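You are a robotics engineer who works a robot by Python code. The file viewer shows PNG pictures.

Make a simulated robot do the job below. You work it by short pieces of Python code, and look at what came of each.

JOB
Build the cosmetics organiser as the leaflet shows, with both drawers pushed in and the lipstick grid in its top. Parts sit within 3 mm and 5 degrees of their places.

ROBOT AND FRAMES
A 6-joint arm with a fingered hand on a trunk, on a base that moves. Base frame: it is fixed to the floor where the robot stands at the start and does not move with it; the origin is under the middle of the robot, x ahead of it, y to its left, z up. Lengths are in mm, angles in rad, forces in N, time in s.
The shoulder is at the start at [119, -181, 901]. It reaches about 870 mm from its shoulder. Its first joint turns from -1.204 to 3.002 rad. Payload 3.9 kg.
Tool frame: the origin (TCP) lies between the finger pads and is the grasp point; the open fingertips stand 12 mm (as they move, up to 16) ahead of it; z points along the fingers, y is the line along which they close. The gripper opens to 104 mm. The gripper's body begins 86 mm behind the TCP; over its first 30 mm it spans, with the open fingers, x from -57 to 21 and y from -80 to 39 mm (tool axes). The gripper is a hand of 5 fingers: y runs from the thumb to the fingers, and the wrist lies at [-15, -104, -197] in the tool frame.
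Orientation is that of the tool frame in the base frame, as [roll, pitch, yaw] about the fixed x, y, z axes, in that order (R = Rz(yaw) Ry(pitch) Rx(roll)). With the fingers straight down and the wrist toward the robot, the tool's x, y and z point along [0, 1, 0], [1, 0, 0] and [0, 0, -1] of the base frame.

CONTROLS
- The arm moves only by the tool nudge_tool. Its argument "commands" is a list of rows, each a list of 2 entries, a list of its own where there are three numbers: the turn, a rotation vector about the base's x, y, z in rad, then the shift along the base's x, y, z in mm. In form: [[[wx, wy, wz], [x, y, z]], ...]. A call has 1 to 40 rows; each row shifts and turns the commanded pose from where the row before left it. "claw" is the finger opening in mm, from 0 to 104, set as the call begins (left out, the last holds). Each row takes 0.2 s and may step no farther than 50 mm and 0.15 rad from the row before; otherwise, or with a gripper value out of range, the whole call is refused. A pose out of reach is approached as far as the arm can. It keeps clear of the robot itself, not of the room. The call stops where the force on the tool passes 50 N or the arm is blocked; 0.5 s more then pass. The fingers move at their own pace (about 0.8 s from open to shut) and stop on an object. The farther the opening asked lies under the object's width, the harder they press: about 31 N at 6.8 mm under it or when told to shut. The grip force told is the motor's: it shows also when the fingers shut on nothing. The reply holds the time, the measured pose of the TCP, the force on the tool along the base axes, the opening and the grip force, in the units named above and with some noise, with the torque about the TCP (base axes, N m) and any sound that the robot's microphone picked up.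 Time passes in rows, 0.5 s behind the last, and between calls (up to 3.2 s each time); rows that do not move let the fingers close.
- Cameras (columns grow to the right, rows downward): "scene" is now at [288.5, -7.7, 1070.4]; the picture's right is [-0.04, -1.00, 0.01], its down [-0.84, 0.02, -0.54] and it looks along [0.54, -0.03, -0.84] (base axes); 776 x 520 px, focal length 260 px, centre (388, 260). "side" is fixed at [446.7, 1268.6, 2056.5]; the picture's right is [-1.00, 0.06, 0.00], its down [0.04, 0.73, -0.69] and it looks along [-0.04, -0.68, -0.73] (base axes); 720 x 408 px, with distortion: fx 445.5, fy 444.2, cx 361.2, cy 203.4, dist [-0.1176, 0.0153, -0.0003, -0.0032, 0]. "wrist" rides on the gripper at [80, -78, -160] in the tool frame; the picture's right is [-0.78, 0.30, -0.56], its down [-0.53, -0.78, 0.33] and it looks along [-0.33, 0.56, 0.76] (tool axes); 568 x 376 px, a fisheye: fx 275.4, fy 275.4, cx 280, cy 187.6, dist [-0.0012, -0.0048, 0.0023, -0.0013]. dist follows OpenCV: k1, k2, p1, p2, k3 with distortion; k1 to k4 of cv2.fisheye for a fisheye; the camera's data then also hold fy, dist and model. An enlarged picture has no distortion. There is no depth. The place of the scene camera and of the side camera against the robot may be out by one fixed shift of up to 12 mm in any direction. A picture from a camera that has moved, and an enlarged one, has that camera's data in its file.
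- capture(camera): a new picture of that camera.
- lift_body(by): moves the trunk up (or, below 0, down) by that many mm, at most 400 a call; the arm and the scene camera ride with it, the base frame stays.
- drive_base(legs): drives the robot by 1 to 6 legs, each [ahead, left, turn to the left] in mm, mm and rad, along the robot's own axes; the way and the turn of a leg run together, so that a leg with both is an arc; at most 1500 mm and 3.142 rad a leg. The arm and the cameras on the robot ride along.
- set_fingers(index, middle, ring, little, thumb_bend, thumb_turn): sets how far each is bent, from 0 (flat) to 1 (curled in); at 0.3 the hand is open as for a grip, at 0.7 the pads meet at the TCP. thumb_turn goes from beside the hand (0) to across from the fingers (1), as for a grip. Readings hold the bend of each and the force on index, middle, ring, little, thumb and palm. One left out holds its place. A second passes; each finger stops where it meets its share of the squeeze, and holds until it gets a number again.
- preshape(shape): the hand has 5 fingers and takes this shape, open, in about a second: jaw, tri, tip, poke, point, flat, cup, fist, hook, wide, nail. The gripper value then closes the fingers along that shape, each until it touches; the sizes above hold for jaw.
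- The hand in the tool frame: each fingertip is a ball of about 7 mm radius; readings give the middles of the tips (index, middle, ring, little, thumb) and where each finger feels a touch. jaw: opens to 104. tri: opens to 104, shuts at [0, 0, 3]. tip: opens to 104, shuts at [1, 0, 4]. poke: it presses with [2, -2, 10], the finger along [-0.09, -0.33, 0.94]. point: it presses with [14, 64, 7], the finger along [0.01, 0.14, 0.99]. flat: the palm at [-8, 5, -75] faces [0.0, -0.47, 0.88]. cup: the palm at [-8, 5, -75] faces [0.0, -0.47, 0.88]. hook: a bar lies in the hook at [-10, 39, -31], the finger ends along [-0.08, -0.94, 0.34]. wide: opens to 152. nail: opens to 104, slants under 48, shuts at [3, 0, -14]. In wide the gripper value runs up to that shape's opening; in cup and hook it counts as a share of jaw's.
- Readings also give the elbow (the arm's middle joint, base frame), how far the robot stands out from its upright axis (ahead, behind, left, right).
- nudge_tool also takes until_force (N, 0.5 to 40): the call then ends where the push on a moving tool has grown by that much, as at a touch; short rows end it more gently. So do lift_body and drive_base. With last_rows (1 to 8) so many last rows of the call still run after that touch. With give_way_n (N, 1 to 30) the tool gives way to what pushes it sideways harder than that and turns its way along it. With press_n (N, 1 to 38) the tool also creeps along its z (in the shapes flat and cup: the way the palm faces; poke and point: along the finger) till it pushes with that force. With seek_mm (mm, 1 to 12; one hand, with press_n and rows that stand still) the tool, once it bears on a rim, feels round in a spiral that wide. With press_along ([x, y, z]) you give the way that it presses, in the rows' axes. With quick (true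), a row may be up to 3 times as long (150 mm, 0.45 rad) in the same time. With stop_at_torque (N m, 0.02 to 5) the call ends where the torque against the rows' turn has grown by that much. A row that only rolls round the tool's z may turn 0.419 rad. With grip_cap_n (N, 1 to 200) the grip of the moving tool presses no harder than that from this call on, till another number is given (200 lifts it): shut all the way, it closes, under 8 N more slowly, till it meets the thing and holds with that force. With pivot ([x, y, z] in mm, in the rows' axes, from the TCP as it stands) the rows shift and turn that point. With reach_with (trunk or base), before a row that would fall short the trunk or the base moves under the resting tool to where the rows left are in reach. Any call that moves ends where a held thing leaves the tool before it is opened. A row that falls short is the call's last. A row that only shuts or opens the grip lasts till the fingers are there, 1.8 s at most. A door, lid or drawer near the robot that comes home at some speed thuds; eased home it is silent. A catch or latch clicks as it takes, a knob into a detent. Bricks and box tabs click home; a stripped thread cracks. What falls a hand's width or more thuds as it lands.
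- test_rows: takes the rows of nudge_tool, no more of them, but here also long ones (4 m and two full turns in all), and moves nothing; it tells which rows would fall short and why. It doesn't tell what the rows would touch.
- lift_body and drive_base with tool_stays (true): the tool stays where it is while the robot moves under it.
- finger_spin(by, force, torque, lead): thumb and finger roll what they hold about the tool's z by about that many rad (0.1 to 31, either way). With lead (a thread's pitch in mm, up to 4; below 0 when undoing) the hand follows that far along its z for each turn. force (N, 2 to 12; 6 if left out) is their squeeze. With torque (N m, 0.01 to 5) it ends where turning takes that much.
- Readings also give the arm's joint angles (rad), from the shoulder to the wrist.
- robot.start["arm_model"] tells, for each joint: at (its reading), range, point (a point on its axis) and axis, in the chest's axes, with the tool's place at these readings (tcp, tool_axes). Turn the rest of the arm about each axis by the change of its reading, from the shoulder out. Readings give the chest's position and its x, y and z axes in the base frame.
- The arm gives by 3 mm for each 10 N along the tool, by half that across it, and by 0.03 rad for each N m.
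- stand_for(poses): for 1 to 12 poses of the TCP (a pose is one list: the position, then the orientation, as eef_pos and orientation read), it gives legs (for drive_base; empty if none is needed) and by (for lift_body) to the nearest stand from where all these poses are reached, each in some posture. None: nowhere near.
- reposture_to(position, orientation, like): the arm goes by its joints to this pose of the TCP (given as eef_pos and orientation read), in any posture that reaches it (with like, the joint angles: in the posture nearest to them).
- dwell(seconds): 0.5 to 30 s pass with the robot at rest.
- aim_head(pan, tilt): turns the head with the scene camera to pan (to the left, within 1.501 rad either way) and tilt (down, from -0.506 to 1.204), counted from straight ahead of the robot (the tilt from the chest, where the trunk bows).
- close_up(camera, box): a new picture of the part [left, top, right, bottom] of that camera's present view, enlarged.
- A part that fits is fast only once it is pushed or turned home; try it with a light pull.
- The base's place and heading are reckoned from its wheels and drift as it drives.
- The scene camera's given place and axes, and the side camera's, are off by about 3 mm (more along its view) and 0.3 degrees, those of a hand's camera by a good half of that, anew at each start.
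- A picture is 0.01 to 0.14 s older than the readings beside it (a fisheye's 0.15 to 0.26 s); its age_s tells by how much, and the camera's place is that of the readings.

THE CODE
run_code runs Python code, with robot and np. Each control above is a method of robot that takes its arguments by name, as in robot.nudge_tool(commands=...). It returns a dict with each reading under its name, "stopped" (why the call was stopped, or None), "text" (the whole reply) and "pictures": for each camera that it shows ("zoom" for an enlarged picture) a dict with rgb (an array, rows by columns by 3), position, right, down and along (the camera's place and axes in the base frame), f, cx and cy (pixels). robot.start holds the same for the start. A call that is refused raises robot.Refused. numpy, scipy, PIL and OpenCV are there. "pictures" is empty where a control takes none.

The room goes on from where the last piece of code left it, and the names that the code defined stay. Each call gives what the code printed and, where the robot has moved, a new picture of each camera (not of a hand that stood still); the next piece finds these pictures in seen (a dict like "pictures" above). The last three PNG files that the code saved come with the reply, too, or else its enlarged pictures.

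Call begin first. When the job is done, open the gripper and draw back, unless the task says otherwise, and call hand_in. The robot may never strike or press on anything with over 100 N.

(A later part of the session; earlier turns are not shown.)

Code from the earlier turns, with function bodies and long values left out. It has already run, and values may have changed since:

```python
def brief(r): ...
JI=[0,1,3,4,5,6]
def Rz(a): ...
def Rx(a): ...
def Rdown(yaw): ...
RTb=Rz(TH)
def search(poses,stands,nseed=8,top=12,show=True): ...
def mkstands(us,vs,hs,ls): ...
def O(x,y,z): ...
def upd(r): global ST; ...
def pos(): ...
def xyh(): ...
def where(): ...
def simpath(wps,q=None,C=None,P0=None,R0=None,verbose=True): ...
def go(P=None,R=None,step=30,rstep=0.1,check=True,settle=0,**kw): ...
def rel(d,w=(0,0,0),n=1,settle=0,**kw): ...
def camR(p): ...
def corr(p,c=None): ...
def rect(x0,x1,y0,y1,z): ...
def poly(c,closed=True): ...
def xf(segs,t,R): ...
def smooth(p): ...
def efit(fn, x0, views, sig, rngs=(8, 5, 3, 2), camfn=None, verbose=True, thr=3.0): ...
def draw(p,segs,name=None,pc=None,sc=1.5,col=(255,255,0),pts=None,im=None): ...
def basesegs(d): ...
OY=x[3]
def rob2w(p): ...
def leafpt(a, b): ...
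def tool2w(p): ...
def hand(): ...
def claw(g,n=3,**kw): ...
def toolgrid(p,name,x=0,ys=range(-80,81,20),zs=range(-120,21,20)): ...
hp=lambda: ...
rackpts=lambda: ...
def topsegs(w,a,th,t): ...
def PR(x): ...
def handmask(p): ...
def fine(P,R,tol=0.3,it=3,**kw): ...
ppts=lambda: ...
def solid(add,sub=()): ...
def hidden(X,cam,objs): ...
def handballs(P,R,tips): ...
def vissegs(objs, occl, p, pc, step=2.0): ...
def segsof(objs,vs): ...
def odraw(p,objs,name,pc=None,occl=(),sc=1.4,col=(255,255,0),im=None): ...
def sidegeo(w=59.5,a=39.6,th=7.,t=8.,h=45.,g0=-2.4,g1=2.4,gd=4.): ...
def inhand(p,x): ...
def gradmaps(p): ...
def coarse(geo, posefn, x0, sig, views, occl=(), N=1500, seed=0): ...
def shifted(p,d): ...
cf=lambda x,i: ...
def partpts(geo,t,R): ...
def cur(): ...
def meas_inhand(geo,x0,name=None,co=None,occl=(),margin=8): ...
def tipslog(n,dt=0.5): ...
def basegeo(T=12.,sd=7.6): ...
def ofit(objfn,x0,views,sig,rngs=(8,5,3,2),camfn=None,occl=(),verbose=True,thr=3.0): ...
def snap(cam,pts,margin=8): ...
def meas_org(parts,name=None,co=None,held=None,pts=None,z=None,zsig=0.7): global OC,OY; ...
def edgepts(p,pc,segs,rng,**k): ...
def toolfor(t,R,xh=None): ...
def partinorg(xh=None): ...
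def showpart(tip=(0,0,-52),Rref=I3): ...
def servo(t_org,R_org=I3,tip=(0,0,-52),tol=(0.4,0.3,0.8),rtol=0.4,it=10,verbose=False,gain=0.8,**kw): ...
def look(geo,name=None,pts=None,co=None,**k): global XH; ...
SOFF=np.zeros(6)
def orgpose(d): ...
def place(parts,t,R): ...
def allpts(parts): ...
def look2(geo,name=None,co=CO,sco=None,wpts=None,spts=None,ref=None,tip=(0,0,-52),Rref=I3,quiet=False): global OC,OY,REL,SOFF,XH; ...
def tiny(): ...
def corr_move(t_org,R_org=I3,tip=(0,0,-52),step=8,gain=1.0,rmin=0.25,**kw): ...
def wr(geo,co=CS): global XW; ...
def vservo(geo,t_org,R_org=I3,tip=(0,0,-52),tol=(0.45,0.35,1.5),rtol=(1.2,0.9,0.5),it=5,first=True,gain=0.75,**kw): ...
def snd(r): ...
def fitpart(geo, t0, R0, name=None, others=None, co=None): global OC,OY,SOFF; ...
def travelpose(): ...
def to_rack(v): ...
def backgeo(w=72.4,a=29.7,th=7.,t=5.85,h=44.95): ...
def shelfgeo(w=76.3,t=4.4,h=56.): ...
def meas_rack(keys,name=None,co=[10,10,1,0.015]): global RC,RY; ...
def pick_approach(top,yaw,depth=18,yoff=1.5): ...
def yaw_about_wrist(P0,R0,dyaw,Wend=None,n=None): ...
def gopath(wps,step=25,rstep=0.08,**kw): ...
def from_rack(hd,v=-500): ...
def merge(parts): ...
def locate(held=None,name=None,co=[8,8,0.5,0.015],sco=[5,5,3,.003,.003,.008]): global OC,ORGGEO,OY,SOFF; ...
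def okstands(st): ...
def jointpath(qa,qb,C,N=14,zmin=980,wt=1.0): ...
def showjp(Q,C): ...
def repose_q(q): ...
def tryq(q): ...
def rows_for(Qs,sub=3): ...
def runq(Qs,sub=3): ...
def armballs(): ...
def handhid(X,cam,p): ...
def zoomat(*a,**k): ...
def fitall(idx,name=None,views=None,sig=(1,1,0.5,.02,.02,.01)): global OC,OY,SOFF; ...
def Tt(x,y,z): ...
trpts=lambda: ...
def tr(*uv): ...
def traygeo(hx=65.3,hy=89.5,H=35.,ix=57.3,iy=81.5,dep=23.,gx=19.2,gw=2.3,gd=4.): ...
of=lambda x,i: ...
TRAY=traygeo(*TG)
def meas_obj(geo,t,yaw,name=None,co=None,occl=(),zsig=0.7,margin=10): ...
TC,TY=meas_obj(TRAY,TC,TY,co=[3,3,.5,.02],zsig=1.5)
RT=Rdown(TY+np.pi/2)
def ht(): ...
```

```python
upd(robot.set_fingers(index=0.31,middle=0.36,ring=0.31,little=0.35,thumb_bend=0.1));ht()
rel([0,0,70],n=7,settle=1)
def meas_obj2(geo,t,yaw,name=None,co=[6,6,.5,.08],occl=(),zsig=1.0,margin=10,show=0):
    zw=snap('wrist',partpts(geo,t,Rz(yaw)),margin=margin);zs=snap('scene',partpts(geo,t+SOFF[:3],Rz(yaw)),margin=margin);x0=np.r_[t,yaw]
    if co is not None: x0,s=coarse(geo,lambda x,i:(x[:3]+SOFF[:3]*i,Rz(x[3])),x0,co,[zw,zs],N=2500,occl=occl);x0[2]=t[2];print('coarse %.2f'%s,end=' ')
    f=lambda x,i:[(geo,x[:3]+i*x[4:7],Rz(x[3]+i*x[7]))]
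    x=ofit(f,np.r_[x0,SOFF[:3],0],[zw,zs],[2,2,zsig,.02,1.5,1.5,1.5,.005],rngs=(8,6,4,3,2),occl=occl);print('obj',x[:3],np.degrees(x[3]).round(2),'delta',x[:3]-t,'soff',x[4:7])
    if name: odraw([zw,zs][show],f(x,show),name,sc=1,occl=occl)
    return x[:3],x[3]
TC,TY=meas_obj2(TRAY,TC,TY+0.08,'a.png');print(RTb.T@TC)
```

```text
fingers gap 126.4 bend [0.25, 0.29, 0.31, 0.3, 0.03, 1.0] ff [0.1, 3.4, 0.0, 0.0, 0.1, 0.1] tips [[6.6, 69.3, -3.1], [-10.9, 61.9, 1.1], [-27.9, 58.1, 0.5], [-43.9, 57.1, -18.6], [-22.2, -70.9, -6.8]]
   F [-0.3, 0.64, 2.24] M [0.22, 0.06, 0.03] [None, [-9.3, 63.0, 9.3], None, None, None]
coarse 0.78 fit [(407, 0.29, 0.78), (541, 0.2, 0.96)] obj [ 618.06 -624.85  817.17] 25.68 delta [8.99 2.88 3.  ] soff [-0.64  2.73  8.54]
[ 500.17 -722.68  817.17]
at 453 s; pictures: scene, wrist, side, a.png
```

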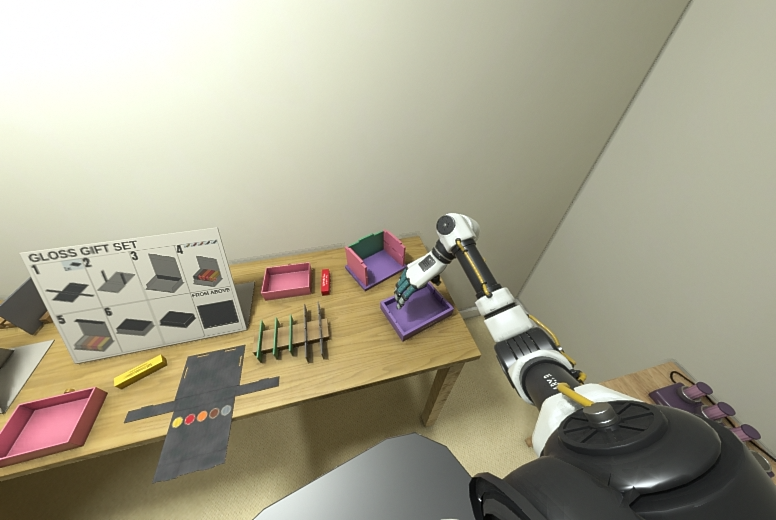

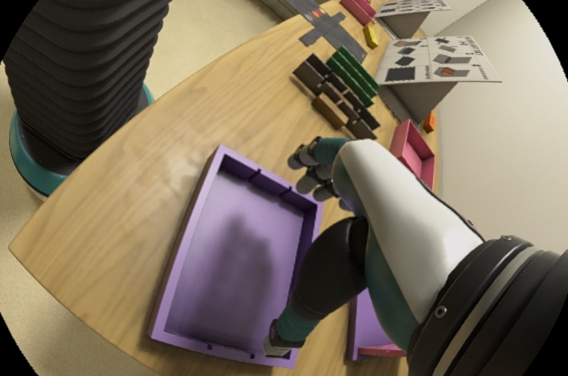

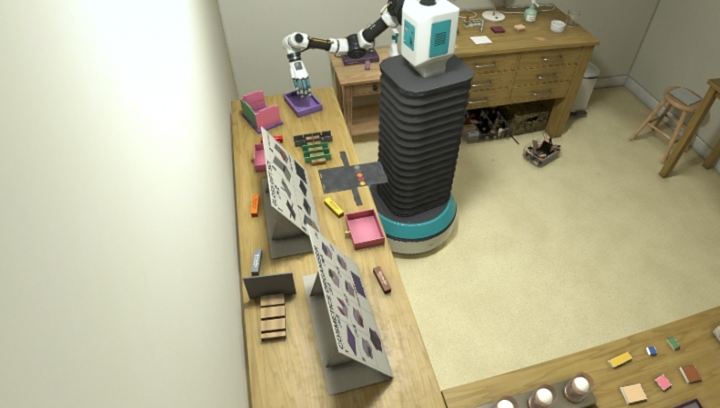

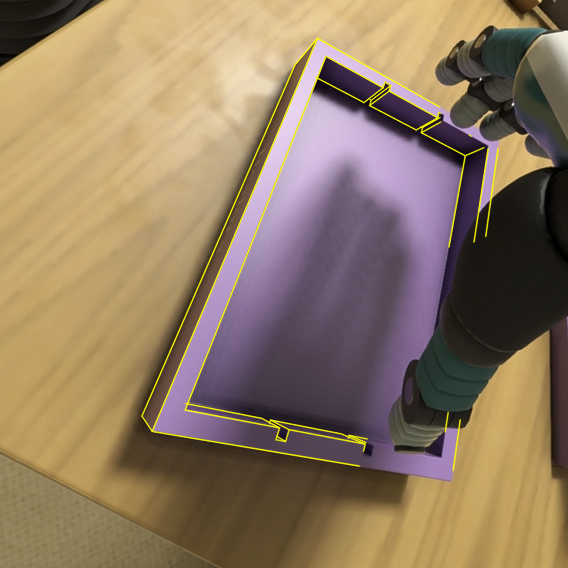

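```python
for b,tb,tt in [(0.3,0.25,1.0),(0.25,0.15,1.0),(0.2,0.08,1.0),(0.15,0.0,1.0),(0.1,0.0,0.9),(0.05,0.1,0.9),(0.3,0.25,0.9)]:
    upd(robot.set_fingers(index=b,middle=b,ring=b,thumb_bend=tb,thumb_turn=tt));t=np.array(ST['fingertips']);print(b,tb,tt,t[0],t[1],t[2],t[4],ST['bend'])
tiny()
```

```text
0.3 0.25 1.0 [ 6.7 59.6  3. ] [-11.4  58.6   3.5] [-28.   59.6   0. ] [ -0.1 -64.4  -0.2] [0.3, 0.3, 0.3, 0.35, 0.27, 0.97]
0.25 0.15 1.0 [ 7.5 63.7 -0.4] [-11.3  66.9   3.6] [-28.9  66.2  -2.1] [  1.1 -69.1  -1.9] [0.26, 0.25, 0.25, 0.35, 0.26, 0.96]
0.2 0.08 1.0 [ 7.  73.6 -4.1] [-11.6  75.8   0.6] [-29.8  73.2  -6. ] [  0.6 -71.3  -3.6] [0.2, 0.2, 0.2, 0.35, 0.17, 0.95]
0.15 0.0 1.0 [ 8.8 75.9 -6.2] [-11.1  84.   -2.8] [-29.9  79.9  -8.2] [  1.8 -79.7  -7.7] [0.17, 0.15, 0.15, 0.35, 0.0, 0.99]
0.1 0.0 0.9 [ 10.1  83.2 -11.1] [-10.4  92.   -7.9] [-30.8  85.9 -13. ] [ 15.5 -76.   -6.2] [0.11, 0.1, 0.1, 0.35, 0.11, 0.87]
0.05 0.1 0.9 [  9.2  93.3 -19.5] [-10.5  99.9 -12.4] [-32.3  91.9 -18.5] [ 16.  -75.4  -4.4] [0.02, 0.05, 0.05, 0.35, 0.13, 0.86]
0.3 0.25 0.9 [ 7.  79.8 -8. ] [-11.1  73.1   3.6] [-28.2  63.2  -1. ] [ 15.4 -65.5  -1. ] [0.15, 0.21, 0.27, 0.35, 0.24, 0.88]
at 461 s; pictures: scene, wrist, side, t.png
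```

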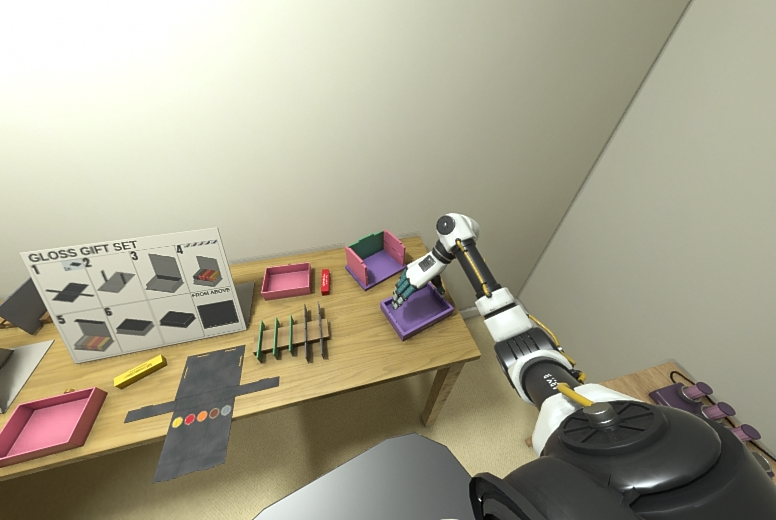

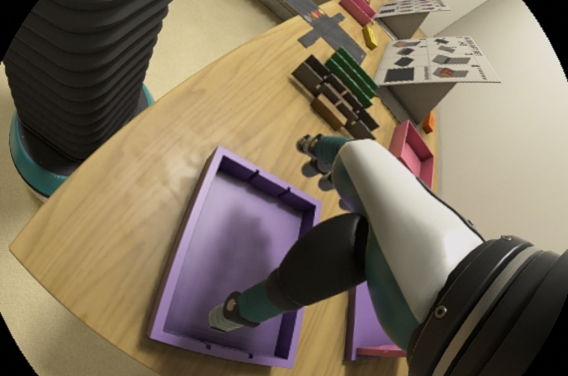

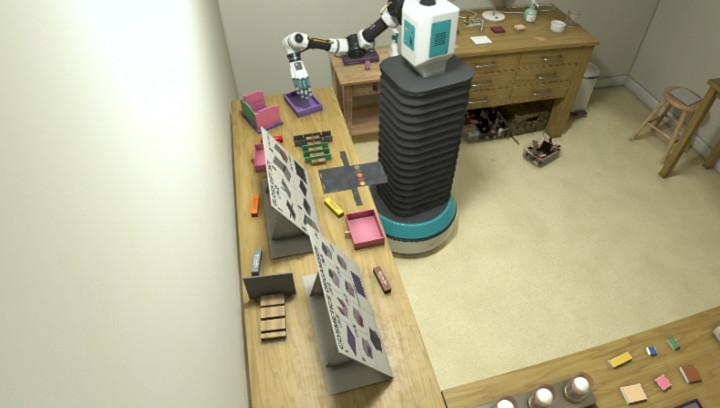

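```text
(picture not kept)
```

```python
upd(robot.set_fingers(index=0.26,middle=0.9,ring=0.26,little=0.4,thumb_bend=0.22,thumb_turn=1.0));upd(robot.dwell(seconds=1.5))
for k in range(3):
    if abs(ST['bend'][1]-0.9)>0.08 or ST['bend'][0]<0.23: upd(robot.set_fingers(index=0.26,middle=0.9,ring=0.26));upd(robot.dwell(seconds=1))
hand()
TC[2]=815;RT=Rdown(TY+np.pi/2)
go(Tt(0,0,18),RT,settle=1)
go(Tt(0,0,-14),RT,step=5,until_force=3,settle=2);brief(ST);ht()
for bi,br,tb in [(0.2,0.2,0.08),(0.16,0.18,0.0),(0.12,0.16,0.0)]:
    upd(robot.set_fingers(index=bi,ring=br,thumb_bend=tb,thumb_turn=1.0));upd(robot.dwell(seconds=0.5));ht()
z=zoomat('scene',[tool2w([0,y,z]) for y in(-100,100) for z in(-100,20)],name='a.png')
```

```text
fingers gap 116.2 bend [0.26, 0.88, 0.26, 0.4, 0.28, 0.97] ff [0.0, 0.0, 0.0, 0.0, 0.0, 0.0] tips [[7.1, 64.9, 0.5], [-10.5, -15.3, -35.5], [-27.6, 64.7, -1.6], [-43.3, 47.3, -14.3], [0.7, -66.6, -1.1]]
stop: None | pos [ 618.7 -625.2  801.3] ori [3.141, -0.003, -2.692] F [1.0, -0.9, -0.5] M [-0.03, -0.03, -0.01] gap 116.2 gf 0.1
fingers gap 116.2 bend [0.26, 0.9, 0.26, 0.4, 0.28, 0.97] ff [0.0, 0.0, 0.0, 0.0, 0.0, 0.1] tips [[7.1, 64.9, 0.5], [-11.2, -14.1, -39.1], [-27.6, 64.7, -1.6], [-43.3, 47.3, -14.3], [0.7, -66.6, -1.1]]
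   F [0.07, 0.14, 0.11] M [-0.03, -0.03, -0.01] None
fingers gap 130.2 bend [0.19, 0.9, 0.2, 0.4, 0.16, 0.97] ff [0.1, 0.0, 0.1, 0.0, 0.0, 0.1] tips [[7.3, 73.7, -3.4], [-11.2, -14.1, -39.1], [-28.7, 74.4, -4.8], [-43.3, 47.3, -14.3], [2.2, -71.9, -4.4]]
   F [-0.49, 0.58, 0.3] M [-0.02, 0.0, 0.0] None
fingers gap 132.5 bend [0.19, 0.9, 0.19, 0.4, 0.1, 0.93] ff [1.8, 0.0, 3.9, 0.1, 4.9, 0.0] tips [[7.3, 73.2, -4.6], [-11.2, -14.1, -39.1], [-29.2, 74.7, -6.7], [-43.3, 47.3, -14.3], [9.6, -74.7, -4.2]]
   F [0.85, 0.18, 0.16] M [0.06, 0.01, 0.0] [[4.0, 81.1, -2.7], None, [-28.4, 81.4, -5.5], None, [12.7, -82.5, -2.4]]
fingers gap 132.9 bend [0.18, 0.9, 0.16, 0.4, 0.07, 1.0] ff [5.6, 0.1, 0.0, 0.0, 5.3, 0.0] tips [[6.2, 75.7, -6.2], [-11.2, -14.1, -39.1], [-27.6, 78.6, -9.1], [-43.3, 47.3, -14.3], [-6.1, -70.2, -3.3]]
   F [-0.75, -0.67, -0.2] M [-0.13, -0.04, 0.01] [[10.5, 83.1, -2.7], None, None, None, [-4.3, -79.7, 0.3]]
at 475 s; pictures: scene, wrist, side, a.png
```

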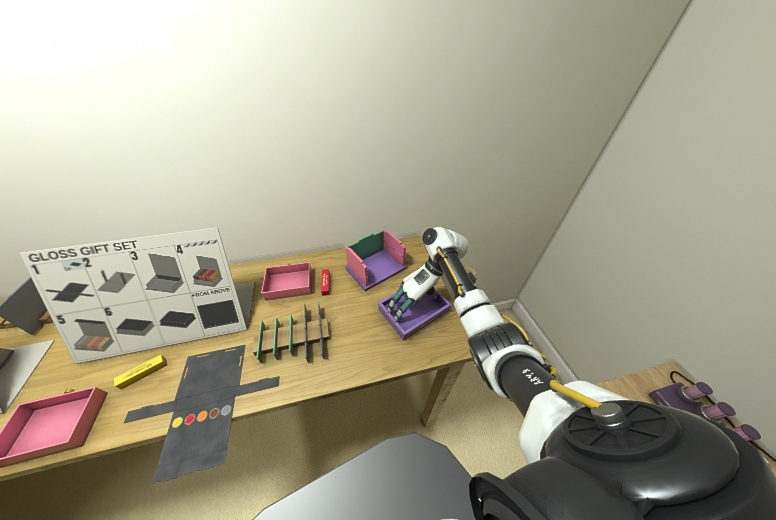

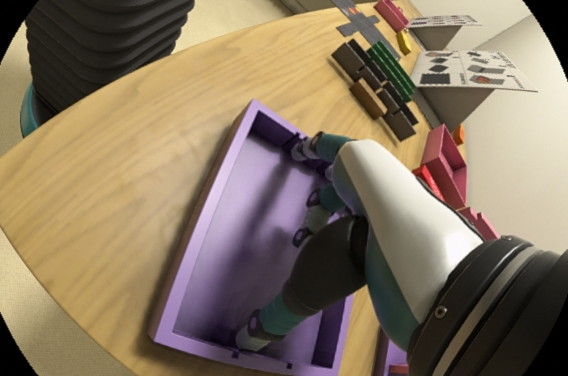

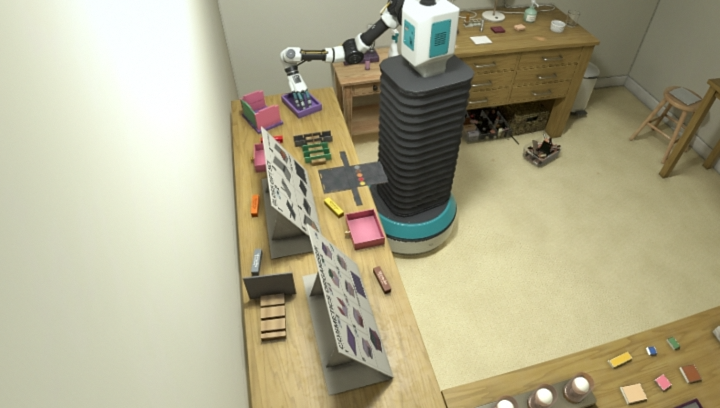

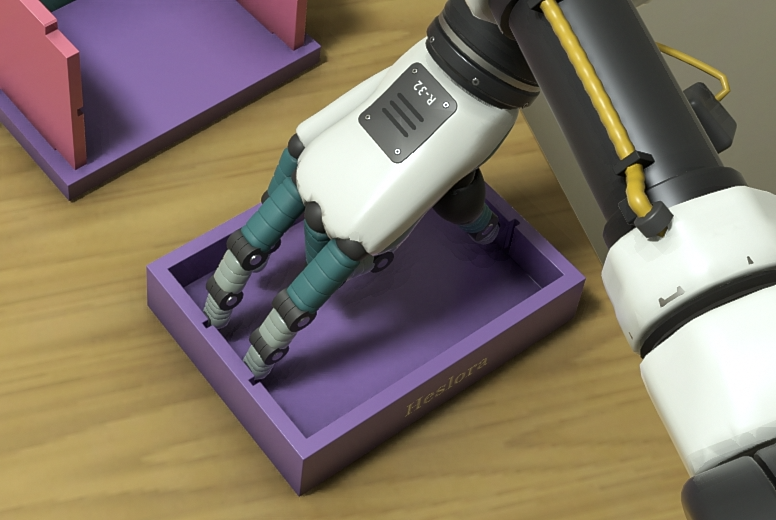

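```python
upd(robot.set_fingers(index=0.27,ring=0.27,thumb_bend=0.25,thumb_turn=1.0));upd(robot.dwell(seconds=1));ht()
rel([0,0,75],n=7,settle=1,until_force=3);brief(ST)
go(Tt(20,-10,90),Rdown(TY+0.1),settle=1);where()
upd(robot.nudge_tool(commands=[[[0,0,0],[0,0,0]]],grip_cap_n=30))
upd(robot.set_fingers(index=0.03,middle=0.06,ring=0.03,little=0.1,thumb_bend=0.12,thumb_turn=1.0));upd(robot.dwell(seconds=1));hand()
TC,TY=meas_obj2(TRAY,TC,TY+0.08,'a.png');print(RTb.T@TC)
```

```text
fingers gap 127.1 bend [0.22, 0.9, 0.27, 0.4, 0.13, 0.97] ff [0.0, 0.0, 0.1, 0.0, 0.0, 0.1] tips [[10.8, 69.2, -2.1], [-11.2, -14.1, -39.1], [-28.1, 64.0, -1.5], [-43.3, 47.3, -14.3], [0.5, -72.6, -3.9]]
   F [-0.02, 0.08, 0.23] M [-0.02, 0.01, 0.02] None
stop: None | pos [ 616.5 -624.6  876.4] ori [3.141, 0.004, -2.692] F [-0.3, 0.4, 0.5] M [-0.01, -0.02, 0.03] gap 127.3 gf 0.1
robot uv [ -15.69 -488.09] hd 20.9 lift 319.0 q [ 0.19  0.54  1.94  0.58 -1.41  0.03] tcp uv [ 522.63 -727.4   905.8 ] elbow uv [ 142.47 -815.43  986.7 ]
fingers gap 154.9 bend [0.0, 0.22, 0.03, 0.09, 0.15, 0.97] ff [0.0, 0.1, 0.0, 0.0, 0.0, 0.0] tips [[10.6, 94.9, -22.3], [-9.8, 74.7, -2.7], [-31.8, 94.5, -20.3], [-50.5, 71.5, -29.9], [1.1, -74.0, -3.9]]
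coarse 0.80 fit [(316, 0.18, 0.97), (587, 0.27, 0.9)] obj [ 624.74 -619.47  813.61] 29.37 delta [ 6.68  5.38 -1.39] soff [-0.59  2.09 12.93]
[ 507.68 -718.55  813.61]
at 487 s; pictures: scene, wrist, side, a.png
```

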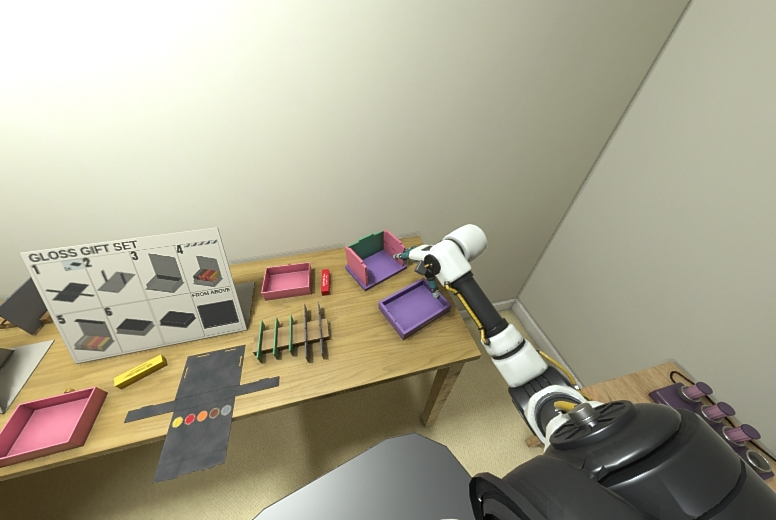

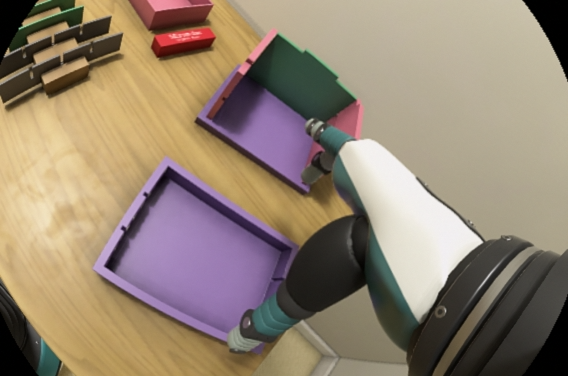

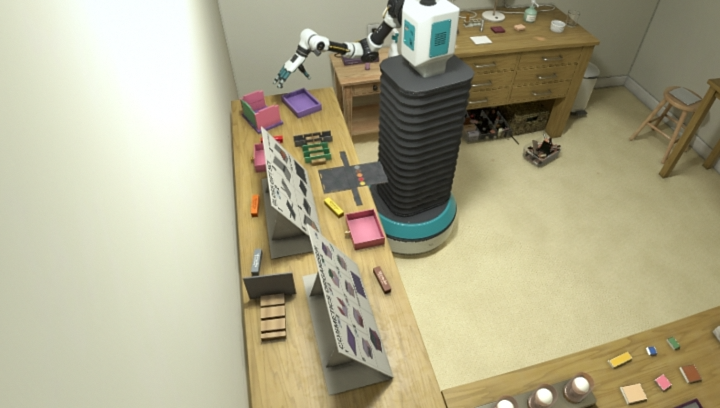

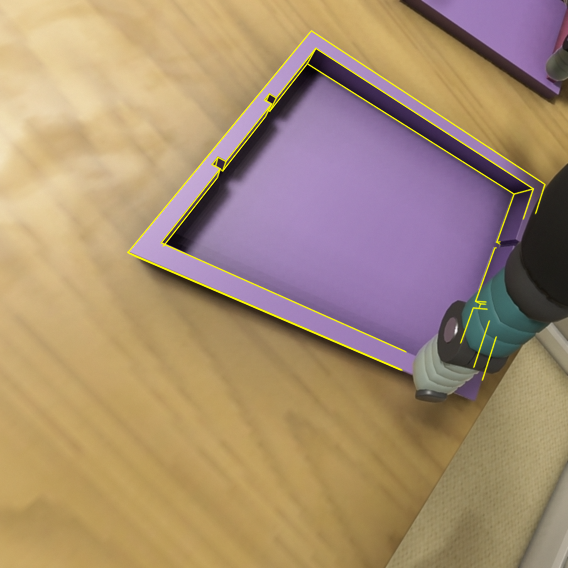

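```python
upd(robot.set_fingers(index=0.03,middle=0.06,ring=0.03,thumb_bend=0.16));hand()
TC[2]=814.5;RT=Rdown(TY)@Rx(np.radians(4.5))
go(Tt(-12,3,40),RT,settle=1);go(Tt(-12,3,12),RT,settle=1)
go(Tt(-12,3,-14),RT,step=5,until_force=3,settle=2);brief(ST);ht()
upd(robot.set_fingers(index=0.3,middle=0.3,ring=0.3,thumb_bend=0.45));ht()
upd(robot.dwell(seconds=1));ht()
z=zoomat('side',[tool2w([0,y,z]) for y in(-100,100) for z in(-100,20)],name='a.png')
```

```text
fingers gap 150.3 bend [0.02, 0.06, 0.03, 0.09, 0.22, 1.0] ff [0.0, 0.0, 0.0, 0.1, 0.0, 0.0] tips [[10.9, 94.1, -20.8], [-9.9, 98.0, -12.3], [-31.8, 94.5, -20.3], [-50.5, 71.5, -29.9], [1.6, -70.3, -1.7]]
stop: None | pos [ 612.3 -622.3  800.7] ori [-3.061, 0.002, 2.079] F [-0.7, -0.4, -0.3] M [-0.03, -0.04, 0.0] gap 150.3 gf 0.0
fingers gap 150.3 bend [0.02, 0.06, 0.03, 0.09, 0.22, 1.0] ff [0.0, 0.0, 0.1, 0.0, 0.0, 0.0] tips [[10.9, 94.1, -20.8], [-9.9, 98.0, -12.3], [-31.8, 94.5, -20.3], [-50.5, 71.5, -29.9], [1.6, -70.3, -1.7]]
   F [0.32, 0.39, 0.53] M [-0.03, -0.04, 0.0] None
fingers gap 133.0 bend [0.17, 0.24, 0.24, 0.09, 0.0, 1.0] ff [7.0, 6.6, 6.9, 0.1, 13.1, 0.1] tips [[6.6, 74.5, -5.0], [-10.5, 68.8, 4.2], [-26.2, 67.9, -3.0], [-50.5, 71.5, -29.9], [3.4, -72.3, -5.3]]
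   F [1.97, 0.53, 5.01] M [0.18, -0.33, 0.03] [[6.1, 64.4, -11.6], [-10.7, 64.3, 4.2], [-25.8, 62.7, -11.2], None, [2.2, -68.6, -3.6]]
fingers gap 133.1 bend [0.17, 0.24, 0.24, 0.09, 0.0, 1.0] ff [7.0, 6.8, 6.8, 0.0, 13.5, 0.1] tips [[6.6, 74.5, -5.0], [-10.5, 68.8, 4.2], [-26.2, 67.9, -3.0], [-50.5, 71.5, -29.9], [3.4, -72.3, -5.3]]
   F [3.57, 1.24, 8.76] M [0.17, -0.31, 0.08] [[6.4, 64.5, -11.8], [-10.2, 63.5, 3.6], [-26.2, 63.2, -10.8], None, [1.6, -69.2, -4.3]]
at 494 s; pictures: scene, wrist, side, a.png
```

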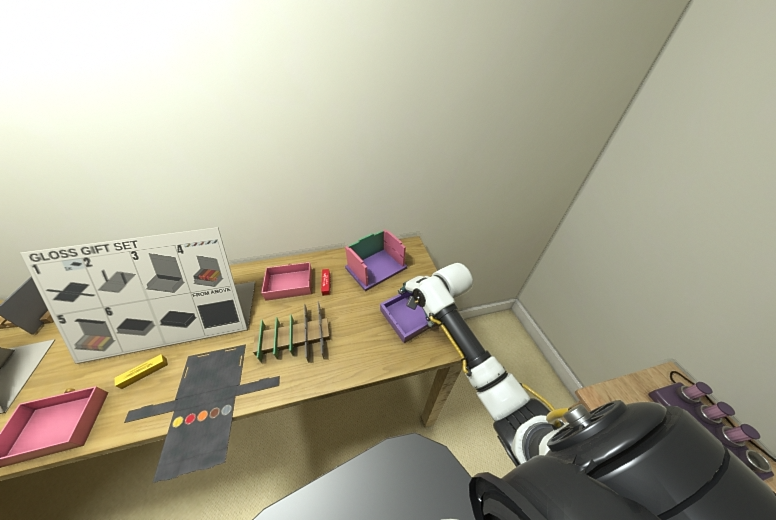

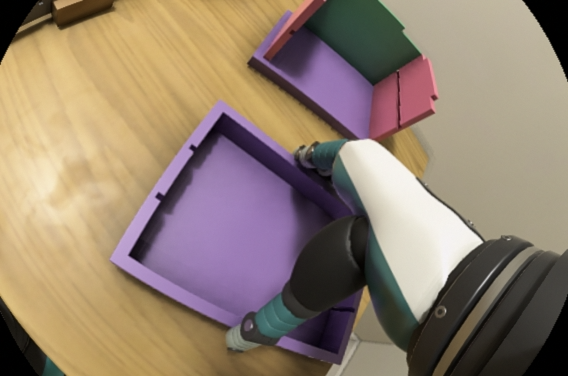

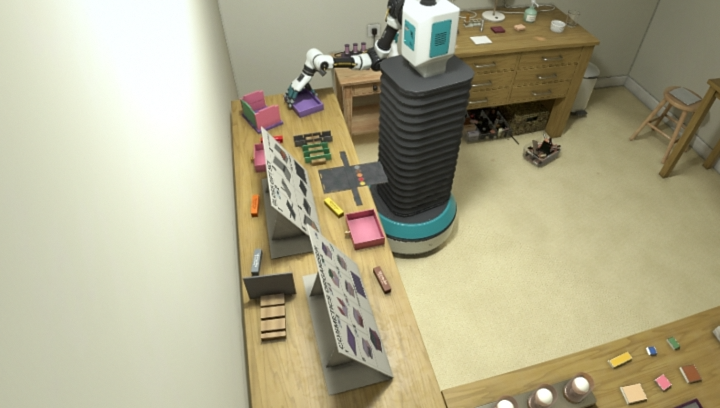

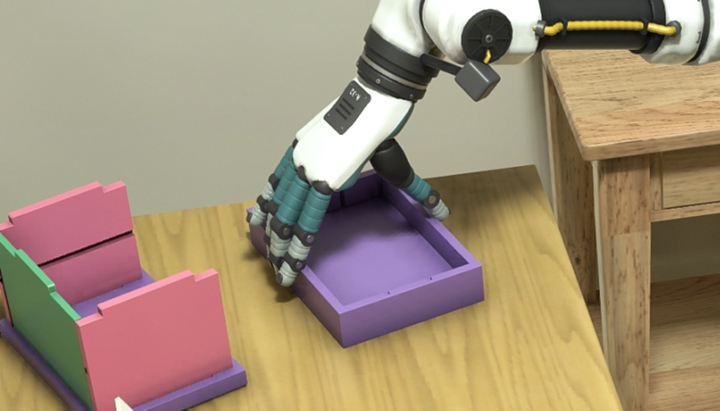

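```python
upd(robot.set_fingers(index=0.04,middle=0.08,ring=0.04));ht()
upd(robot.set_fingers(thumb_bend=0.36,thumb_turn=1.0));upd(robot.dwell(seconds=0.5));ht()
for bi,bm,br in [(0.09,0.14,0.09),(0.12,0.18,0.12)]:
    upd(robot.set_fingers(index=bi,middle=bm,ring=br));upd(robot.dwell(seconds=0.5));ht()
z=zoomat('side',[tool2w([0,y,z]) for y in(-100,100) for z in(-100,20)],name='a.png')
```

```text
fingers gap 152.3 bend [0.05, 0.09, 0.05, 0.09, 0.17, 1.0] ff [0.1, 0.1, 0.1, 0.0, 1.5, 0.0] tips [[8.8, 90.9, -18.5], [-11.4, 93.4, -8.0], [-28.9, 92.0, -17.8], [-50.5, 71.5, -29.9], [4.0, -74.8, -6.0]]
   F [0.38, 0.25, 2.81] M [-0.03, 0.03, -0.06] [None, None, None, None, [4.2, -65.0, -9.2]]
fingers gap 140.6 bend [0.05, 0.09, 0.05, 0.09, 0.26, 0.98] ff [0.1, 0.2, 0.1, 0.1, 2.4, 0.0] tips [[8.8, 90.9, -18.5], [-10.7, 93.7, -8.7], [-28.9, 92.0, -17.8], [-50.5, 71.5, -29.9], [8.7, -62.7, 0.3]]
   F [-1.54, 0.46, 2.1] M [-0.01, 0.09, -0.01] [None, None, None, None, [7.7, -50.5, -10.0]]
fingers gap 135.3 bend [0.11, 0.15, 0.09, 0.09, 0.15, 0.99] ff [2.6, 5.1, 0.0, 0.0, 4.1, 0.0] tips [[11.5, 83.6, -12.9], [-10.6, 84.3, -2.2], [-30.6, 87.6, -14.9], [-50.5, 71.5, -29.9], [8.3, -66.1, -1.5]]
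   F [2.05, 1.28, 4.55] M [0.11, -0.24, -0.02] [[11.3, 75.9, -16.5], [-10.3, 74.9, -15.8], None, None, [7.4, -55.5, -8.0]]
fingers gap 135.3 bend [0.11, 0.19, 0.12, 0.09, 0.11, 0.99] ff [7.3, 4.6, 0.0, 0.0, 5.5, 0.0] tips [[8.3, 82.9, -10.8], [-11.4, 77.6, -1.1], [-30.5, 83.7, -12.1], [-50.5, 71.5, -29.9], [8.0, -66.8, -2.2]]
   F [2.48, 1.17, 5.81] M [0.24, -0.3, -0.03] [[8.2, 73.3, -14.6], [-10.8, 72.3, -2.6], None, None, [6.9, -59.2, -6.4]]
at 500 s; pictures: scene, wrist, side, a.png
```

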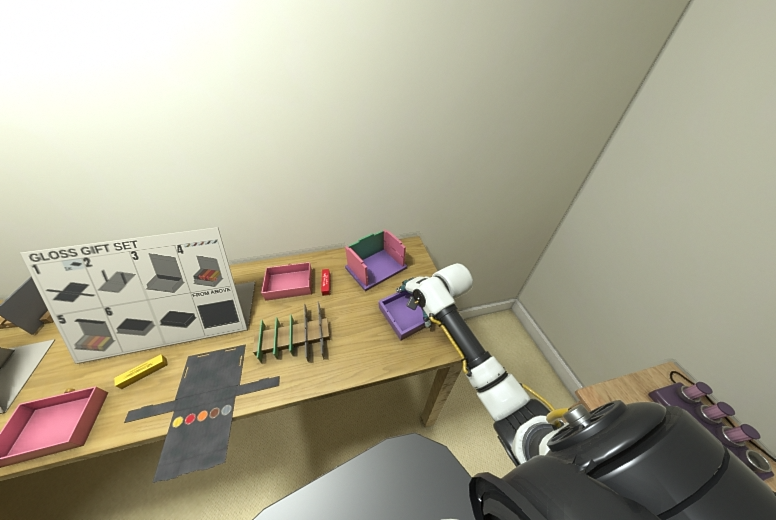

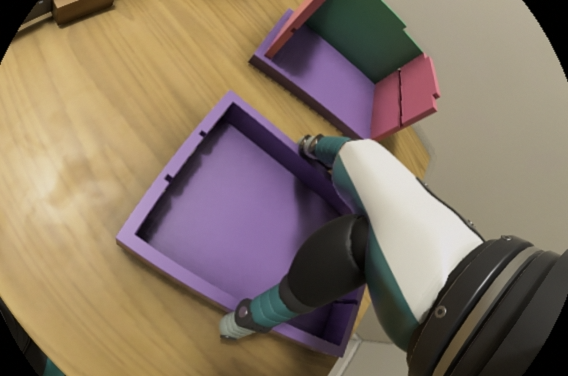

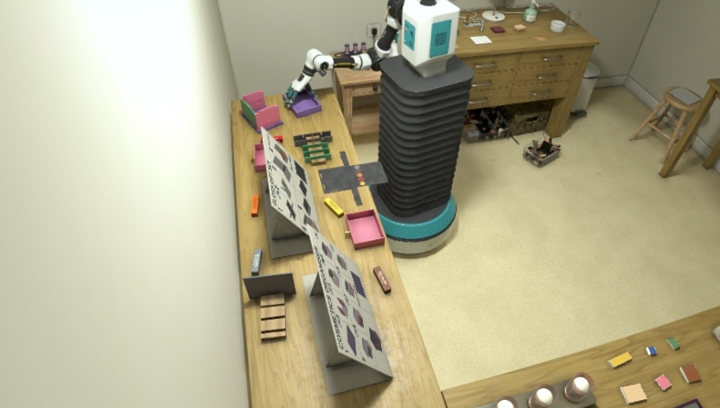

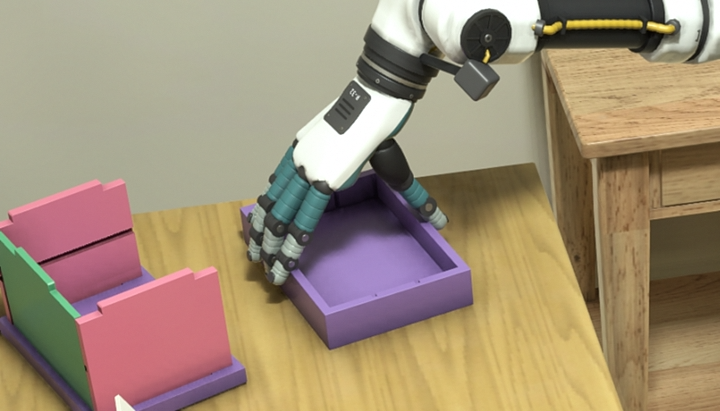

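```python
for tb in (0.52,0.62,0.7):
    upd(robot.set_fingers(thumb_bend=tb,thumb_turn=1.0));upd(robot.dwell(seconds=0.5));ht()
z=zoomat('side',[tool2w([0,y,z]) for y in(-100,100) for z in(-100,20)],name='a.png')
```

```text
fingers gap 140.4 bend [0.09, 0.18, 0.12, 0.09, 0.16, 1.0] ff [0.5, 5.3, 0.0, 0.1, 3.8, 0.0] tips [[10.3, 85.5, -13.4], [-10.9, 78.7, -0.4], [-30.5, 83.7, -12.1], [-50.5, 71.5, -29.9], [-11.5, -68.8, -3.9]]
   F [0.25, 2.04, 2.9] M [0.03, -0.14, -0.08] [[9.6, 72.7, -18.5], [-11.5, 72.2, -16.7], None, None, [-10.0, -60.6, -8.1]]
fingers gap 137.7 bend [0.11, 0.15, 0.12, 0.09, 0.12, 1.0] ff [0.0, 1.7, 0.3, 0.0, 5.1, 0.0] tips [[10.5, 85.2, -12.9], [-10.2, 83.7, -3.1], [-30.5, 83.7, -12.1], [-50.5, 71.5, -29.9], [-7.2, -66.1, -2.0]]
   F [-1.13, 0.28, 4.44] M [-0.13, 0.12, -0.1] [None, [-9.7, 73.8, -18.4], [-30.3, 74.2, -17.4], None, [-5.9, -58.0, -8.6]]
fingers gap 135.7 bend [0.07, 0.16, 0.11, 0.09, 0.01, 1.0] ff [1.9, 11.1, 1.1, 0.0, 15.8, 0.0] tips [[12.8, 86.4, -15.6], [-11.2, 82.8, -4.0], [-31.9, 83.9, -11.7], [-50.5, 71.5, -29.9], [2.2, -61.9, -0.4]]
   F [-2.62, -0.8, 7.5] M [-0.16, 0.31, -0.09] [[13.5, 78.4, -16.8], [-11.2, 78.9, -9.1], [-31.6, 77.8, -16.7], None, [0.1, -54.6, -6.2]]
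at 504 s; pictures: scene, wrist, side, a.png
```

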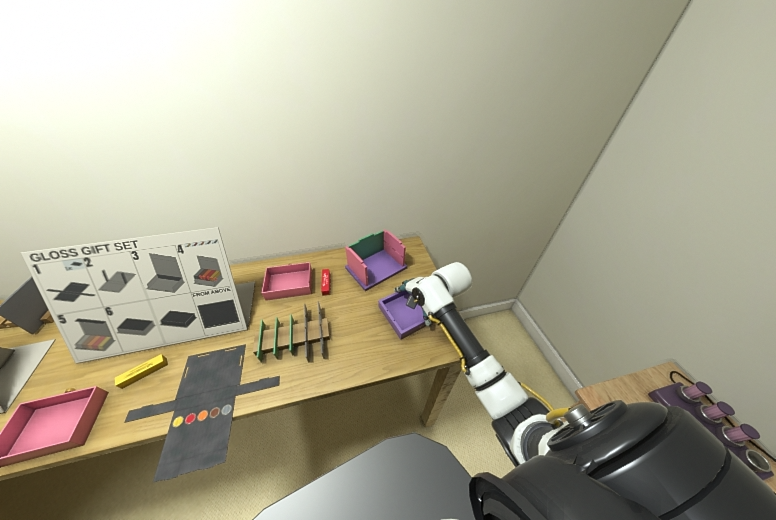

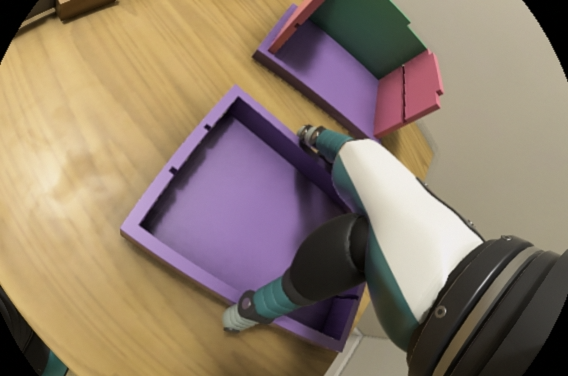

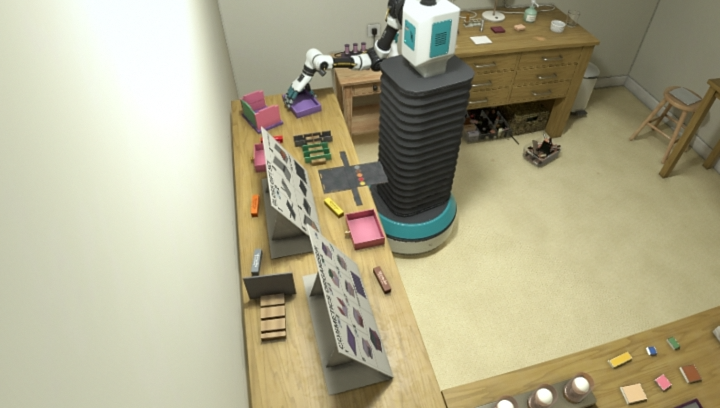

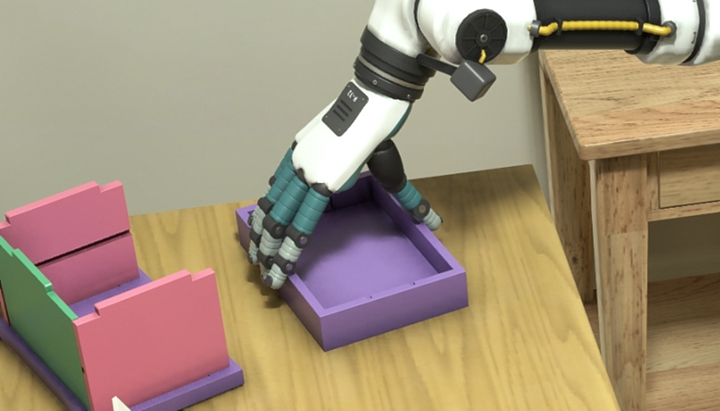

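```python
for k in range(5):
    rel([0,0,2.5],n=2,settle=3);print(pos()[2],ST['stopped'],np.array(ST['finger forces'])[[0,1,2,4]],ST.get('mean force'),ST.get('touch'))
z=zoomat('side',[tool2w([0,y,z]) for y in(-100,100) for z in(-100,20)],name='a.png')
```

```text
805.7 None [ 1.3 13.1  0.5 13.7] [0.04, -0.01, 4.2] [[13.1, 78.0, -15.2], [-11.7, 77.7, -9.8], [-30.3, 75.7, -14.9], None, [0.0, -55.2, -4.3]]
805.9 None [ 2.   8.5  0.6 11.7] [0.05, 0.34, 2.75] [[16.0, 78.3, -15.0], [-8.8, 77.2, -10.6], [-30.0, 76.0, -15.1], None, [2.5, -54.7, -3.8]]
807.7 None [1.9 4.7 2.6 9.8] [-0.58, -0.3, -0.77] [[15.1, 76.9, -14.1], [-9.5, 77.7, -11.2], [-31.4, 77.4, -14.4], None, [-0.8, -54.1, -2.8]]
810.7 None [1.4 4.2 2.3 7.8] [-0.28, -0.67, -1.92] [[15.1, 77.1, -13.7], [-8.9, 77.3, -10.8], [-31.4, 76.9, -13.9], None, [-1.4, -54.3, 0.1]]
813.5 None [1.4 4.  2.  6.9] [0.04, -0.14, -1.48] [[15.3, 76.4, -13.6], [-9.4, 77.0, -10.0], [-31.4, 76.5, -14.2], None, [-2.2, -53.8, 1.6]]
at 511 s; pictures: scene, wrist, side, a.png
```

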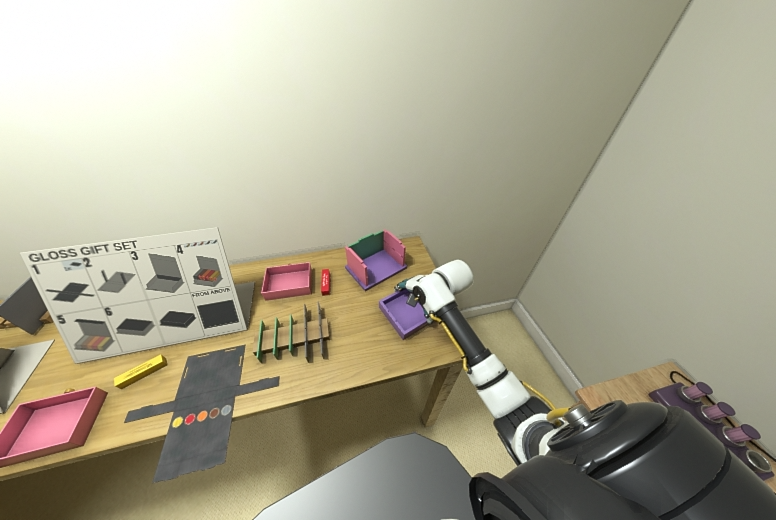

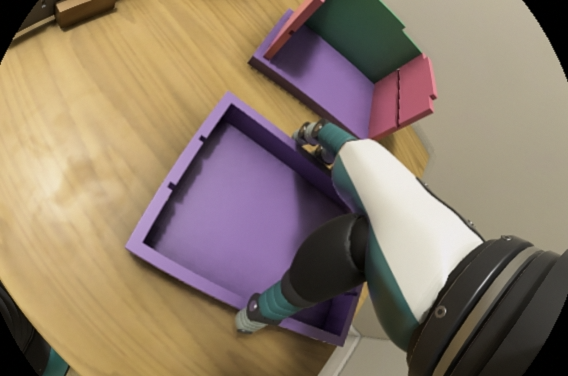

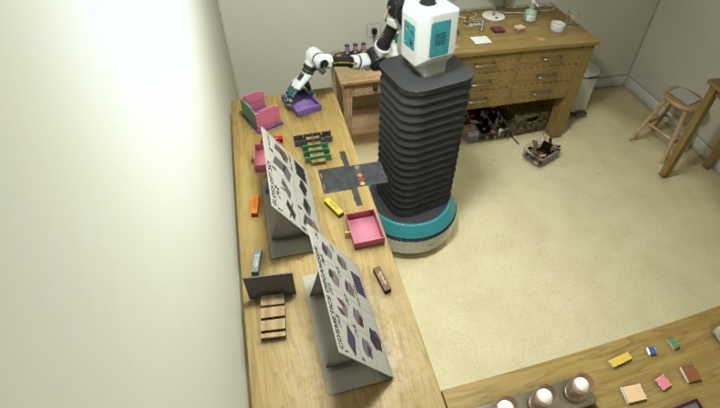

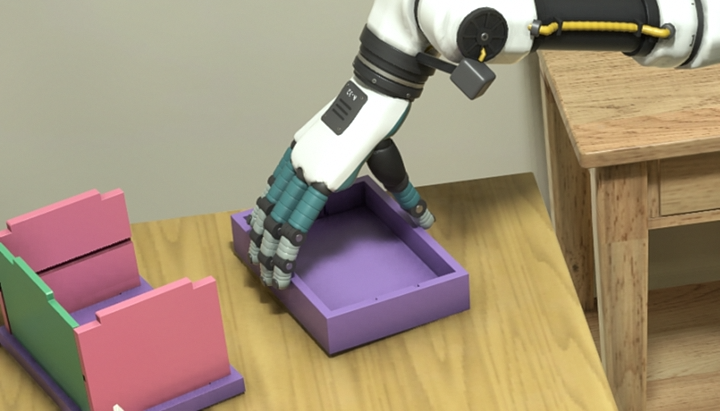

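```python
rel([0,0,-8],n=4,settle=2);print(ST.get('mean force'))
upd(robot.set_fingers(index=0.03,middle=0.06,ring=0.03,thumb_bend=0.1));upd(robot.set_fingers(index=0.03,middle=0.06,ring=0.03,thumb_bend=0.1));ht()
rel([0,0,80],n=8,settle=1,until_force=3);brief(ST)
go(Tt(0,-10,95),Rdown(TY),settle=1)
upd(robot.preshape(shape='tri'));claw(26);hand()
TC,TY=meas_obj2(TRAY,TC,TY+0.05,'a.png',co=[8,8,.5,.08]);print(RTb.T@TC)
PH=np.radians(32)
def pinchpose(wallpt,yaw,ph,mid=(0,2.5,1.5)):
    R=Rdown(yaw)@Rx(-ph);return np.array(wallpt)-R@np.array(mid,float),R
P,R=pinchpose(Tt(-61.6,0,-12),TY,PH);P2,R2=pinchpose(Tt(-61.6,0,30),TY,np.radians(55))
simpath([(P+[0,0,60],R),(P,R),(P2,R2)])
st=okstands(mkstands([-220,-170,-120,-70],[-650,-600,-550,-500],[10,20,30,40],[150,220,320]))
o=search([(P,R),(P2,R2),(P2+[0,0,150],R2)],st,show=False)
for s,qs,sc_ in [a for a in o if a[1][0][5]<0 and a[1][0][1]<1.3][:6]: print((RTb.T@np.r_[s[:2],0])[:2],round(np.degrees(s[2])),s[3],round(sc_,2),qs[0][JI],qs[1][JI],qs[-1][JI])
```

```text
[-2.32, -0.63, 10.17]
fingers gap 153.6 bend [0.03, 0.06, 0.03, 0.09, 0.18, 1.0] ff [0.0, 0.0, 0.0, 0.1, 0.1, 0.0] tips [[10.6, 93.6, -20.7], [-11.3, 98.0, -12.2], [-32.1, 95.4, -20.6], [-50.5, 71.5, -29.9], [-8.5, -73.6, -5.8]]
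   F [0.23, -0.22, 0.24] M [0.0, -0.03, 0.04] None
stop: None | pos [ 613.6 -622.4  884.3] ori [-3.062, 0.003, 2.081] F [-0.3, -0.8, -0.1] M [0.0, 0.0, -0.01] gap 153.2 gf 0.1
tri gap 25.1 bend [0.6, 0.6, 0.95, 0.96, 0.61, 1.0] ff [0.0, 0.0, 0.1, 0.1, 0.2, 0.1] tips [[9.0, 20.2, 3.6], [-9.3, 19.7, 4.9], [-25.2, -6.6, -55.3], [-37.6, -8.0, -61.7], [-0.1, -20.7, 3.5]]
coarse 0.85 fit [(339, 0.19, 0.99), (618, 0.29, 0.91)] obj [ 625.16 -620.93  814.44] 28.7 delta [ 0.42 -1.45 -0.06] soff [-0.58  3.   12.05]
[ 507.84 -720.05  814.44]
sim fails at [ 568.66 -651.86  818.74] e [0.02] [-0.45  0.49  1.76 -0.02  0.1   0.46]
[-220. -650.] 30 150 0.73 [ 0.3   0.35  2.    0.18 -0.9   0.21] [ 0.17  0.35  1.95 -0.11 -0.34  0.45] [ 0.41  0.49  2.2   0.1  -0.81  0.42]
[-220. -650.] 30 320 0.73 [ 0.21  0.19  1.38  0.22 -0.36 -0.04] [0.15 0.17 1.27 0.03 0.21 0.15] [ 0.13  0.26  1.75 -0.01 -0.26  0.27]
[-220. -500.] 20 150 0.73 [ 0.34  0.6   1.87  0.61 -0.77  0.04] [ 0.2   0.61  1.87  0.54 -0.22  0.1 ] [ 0.36  0.84  2.05  0.45 -0.5   0.46]
[-220. -550.] 20 150 0.73 [ 0.39  0.41  1.9   0.47 -0.88 -0.  ] [ 0.25  0.43  1.92  0.47 -0.35  0.  ] [ 0.47  0.57  2.11  0.41 -0.71  0.26]
[-220. -600.] 20 150 0.73 [ 0.44  0.21  1.91  0.32 -0.95 -0.07] [ 0.3   0.24  1.94  0.4  -0.44 -0.12] [ 0.55  0.3   2.13  0.32 -0.86  0.09]
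[-170. -550.] 20 220 0.73 [ 0.16  0.35  1.86  0.44 -0.69 -0.07] [ 0.04  0.37  1.86  0.63 -0.18 -0.24] [ 0.16  0.53  2.12  0.3  -0.51  0.28]
at 522 s; pictures: scene, wrist, side, a.png
```

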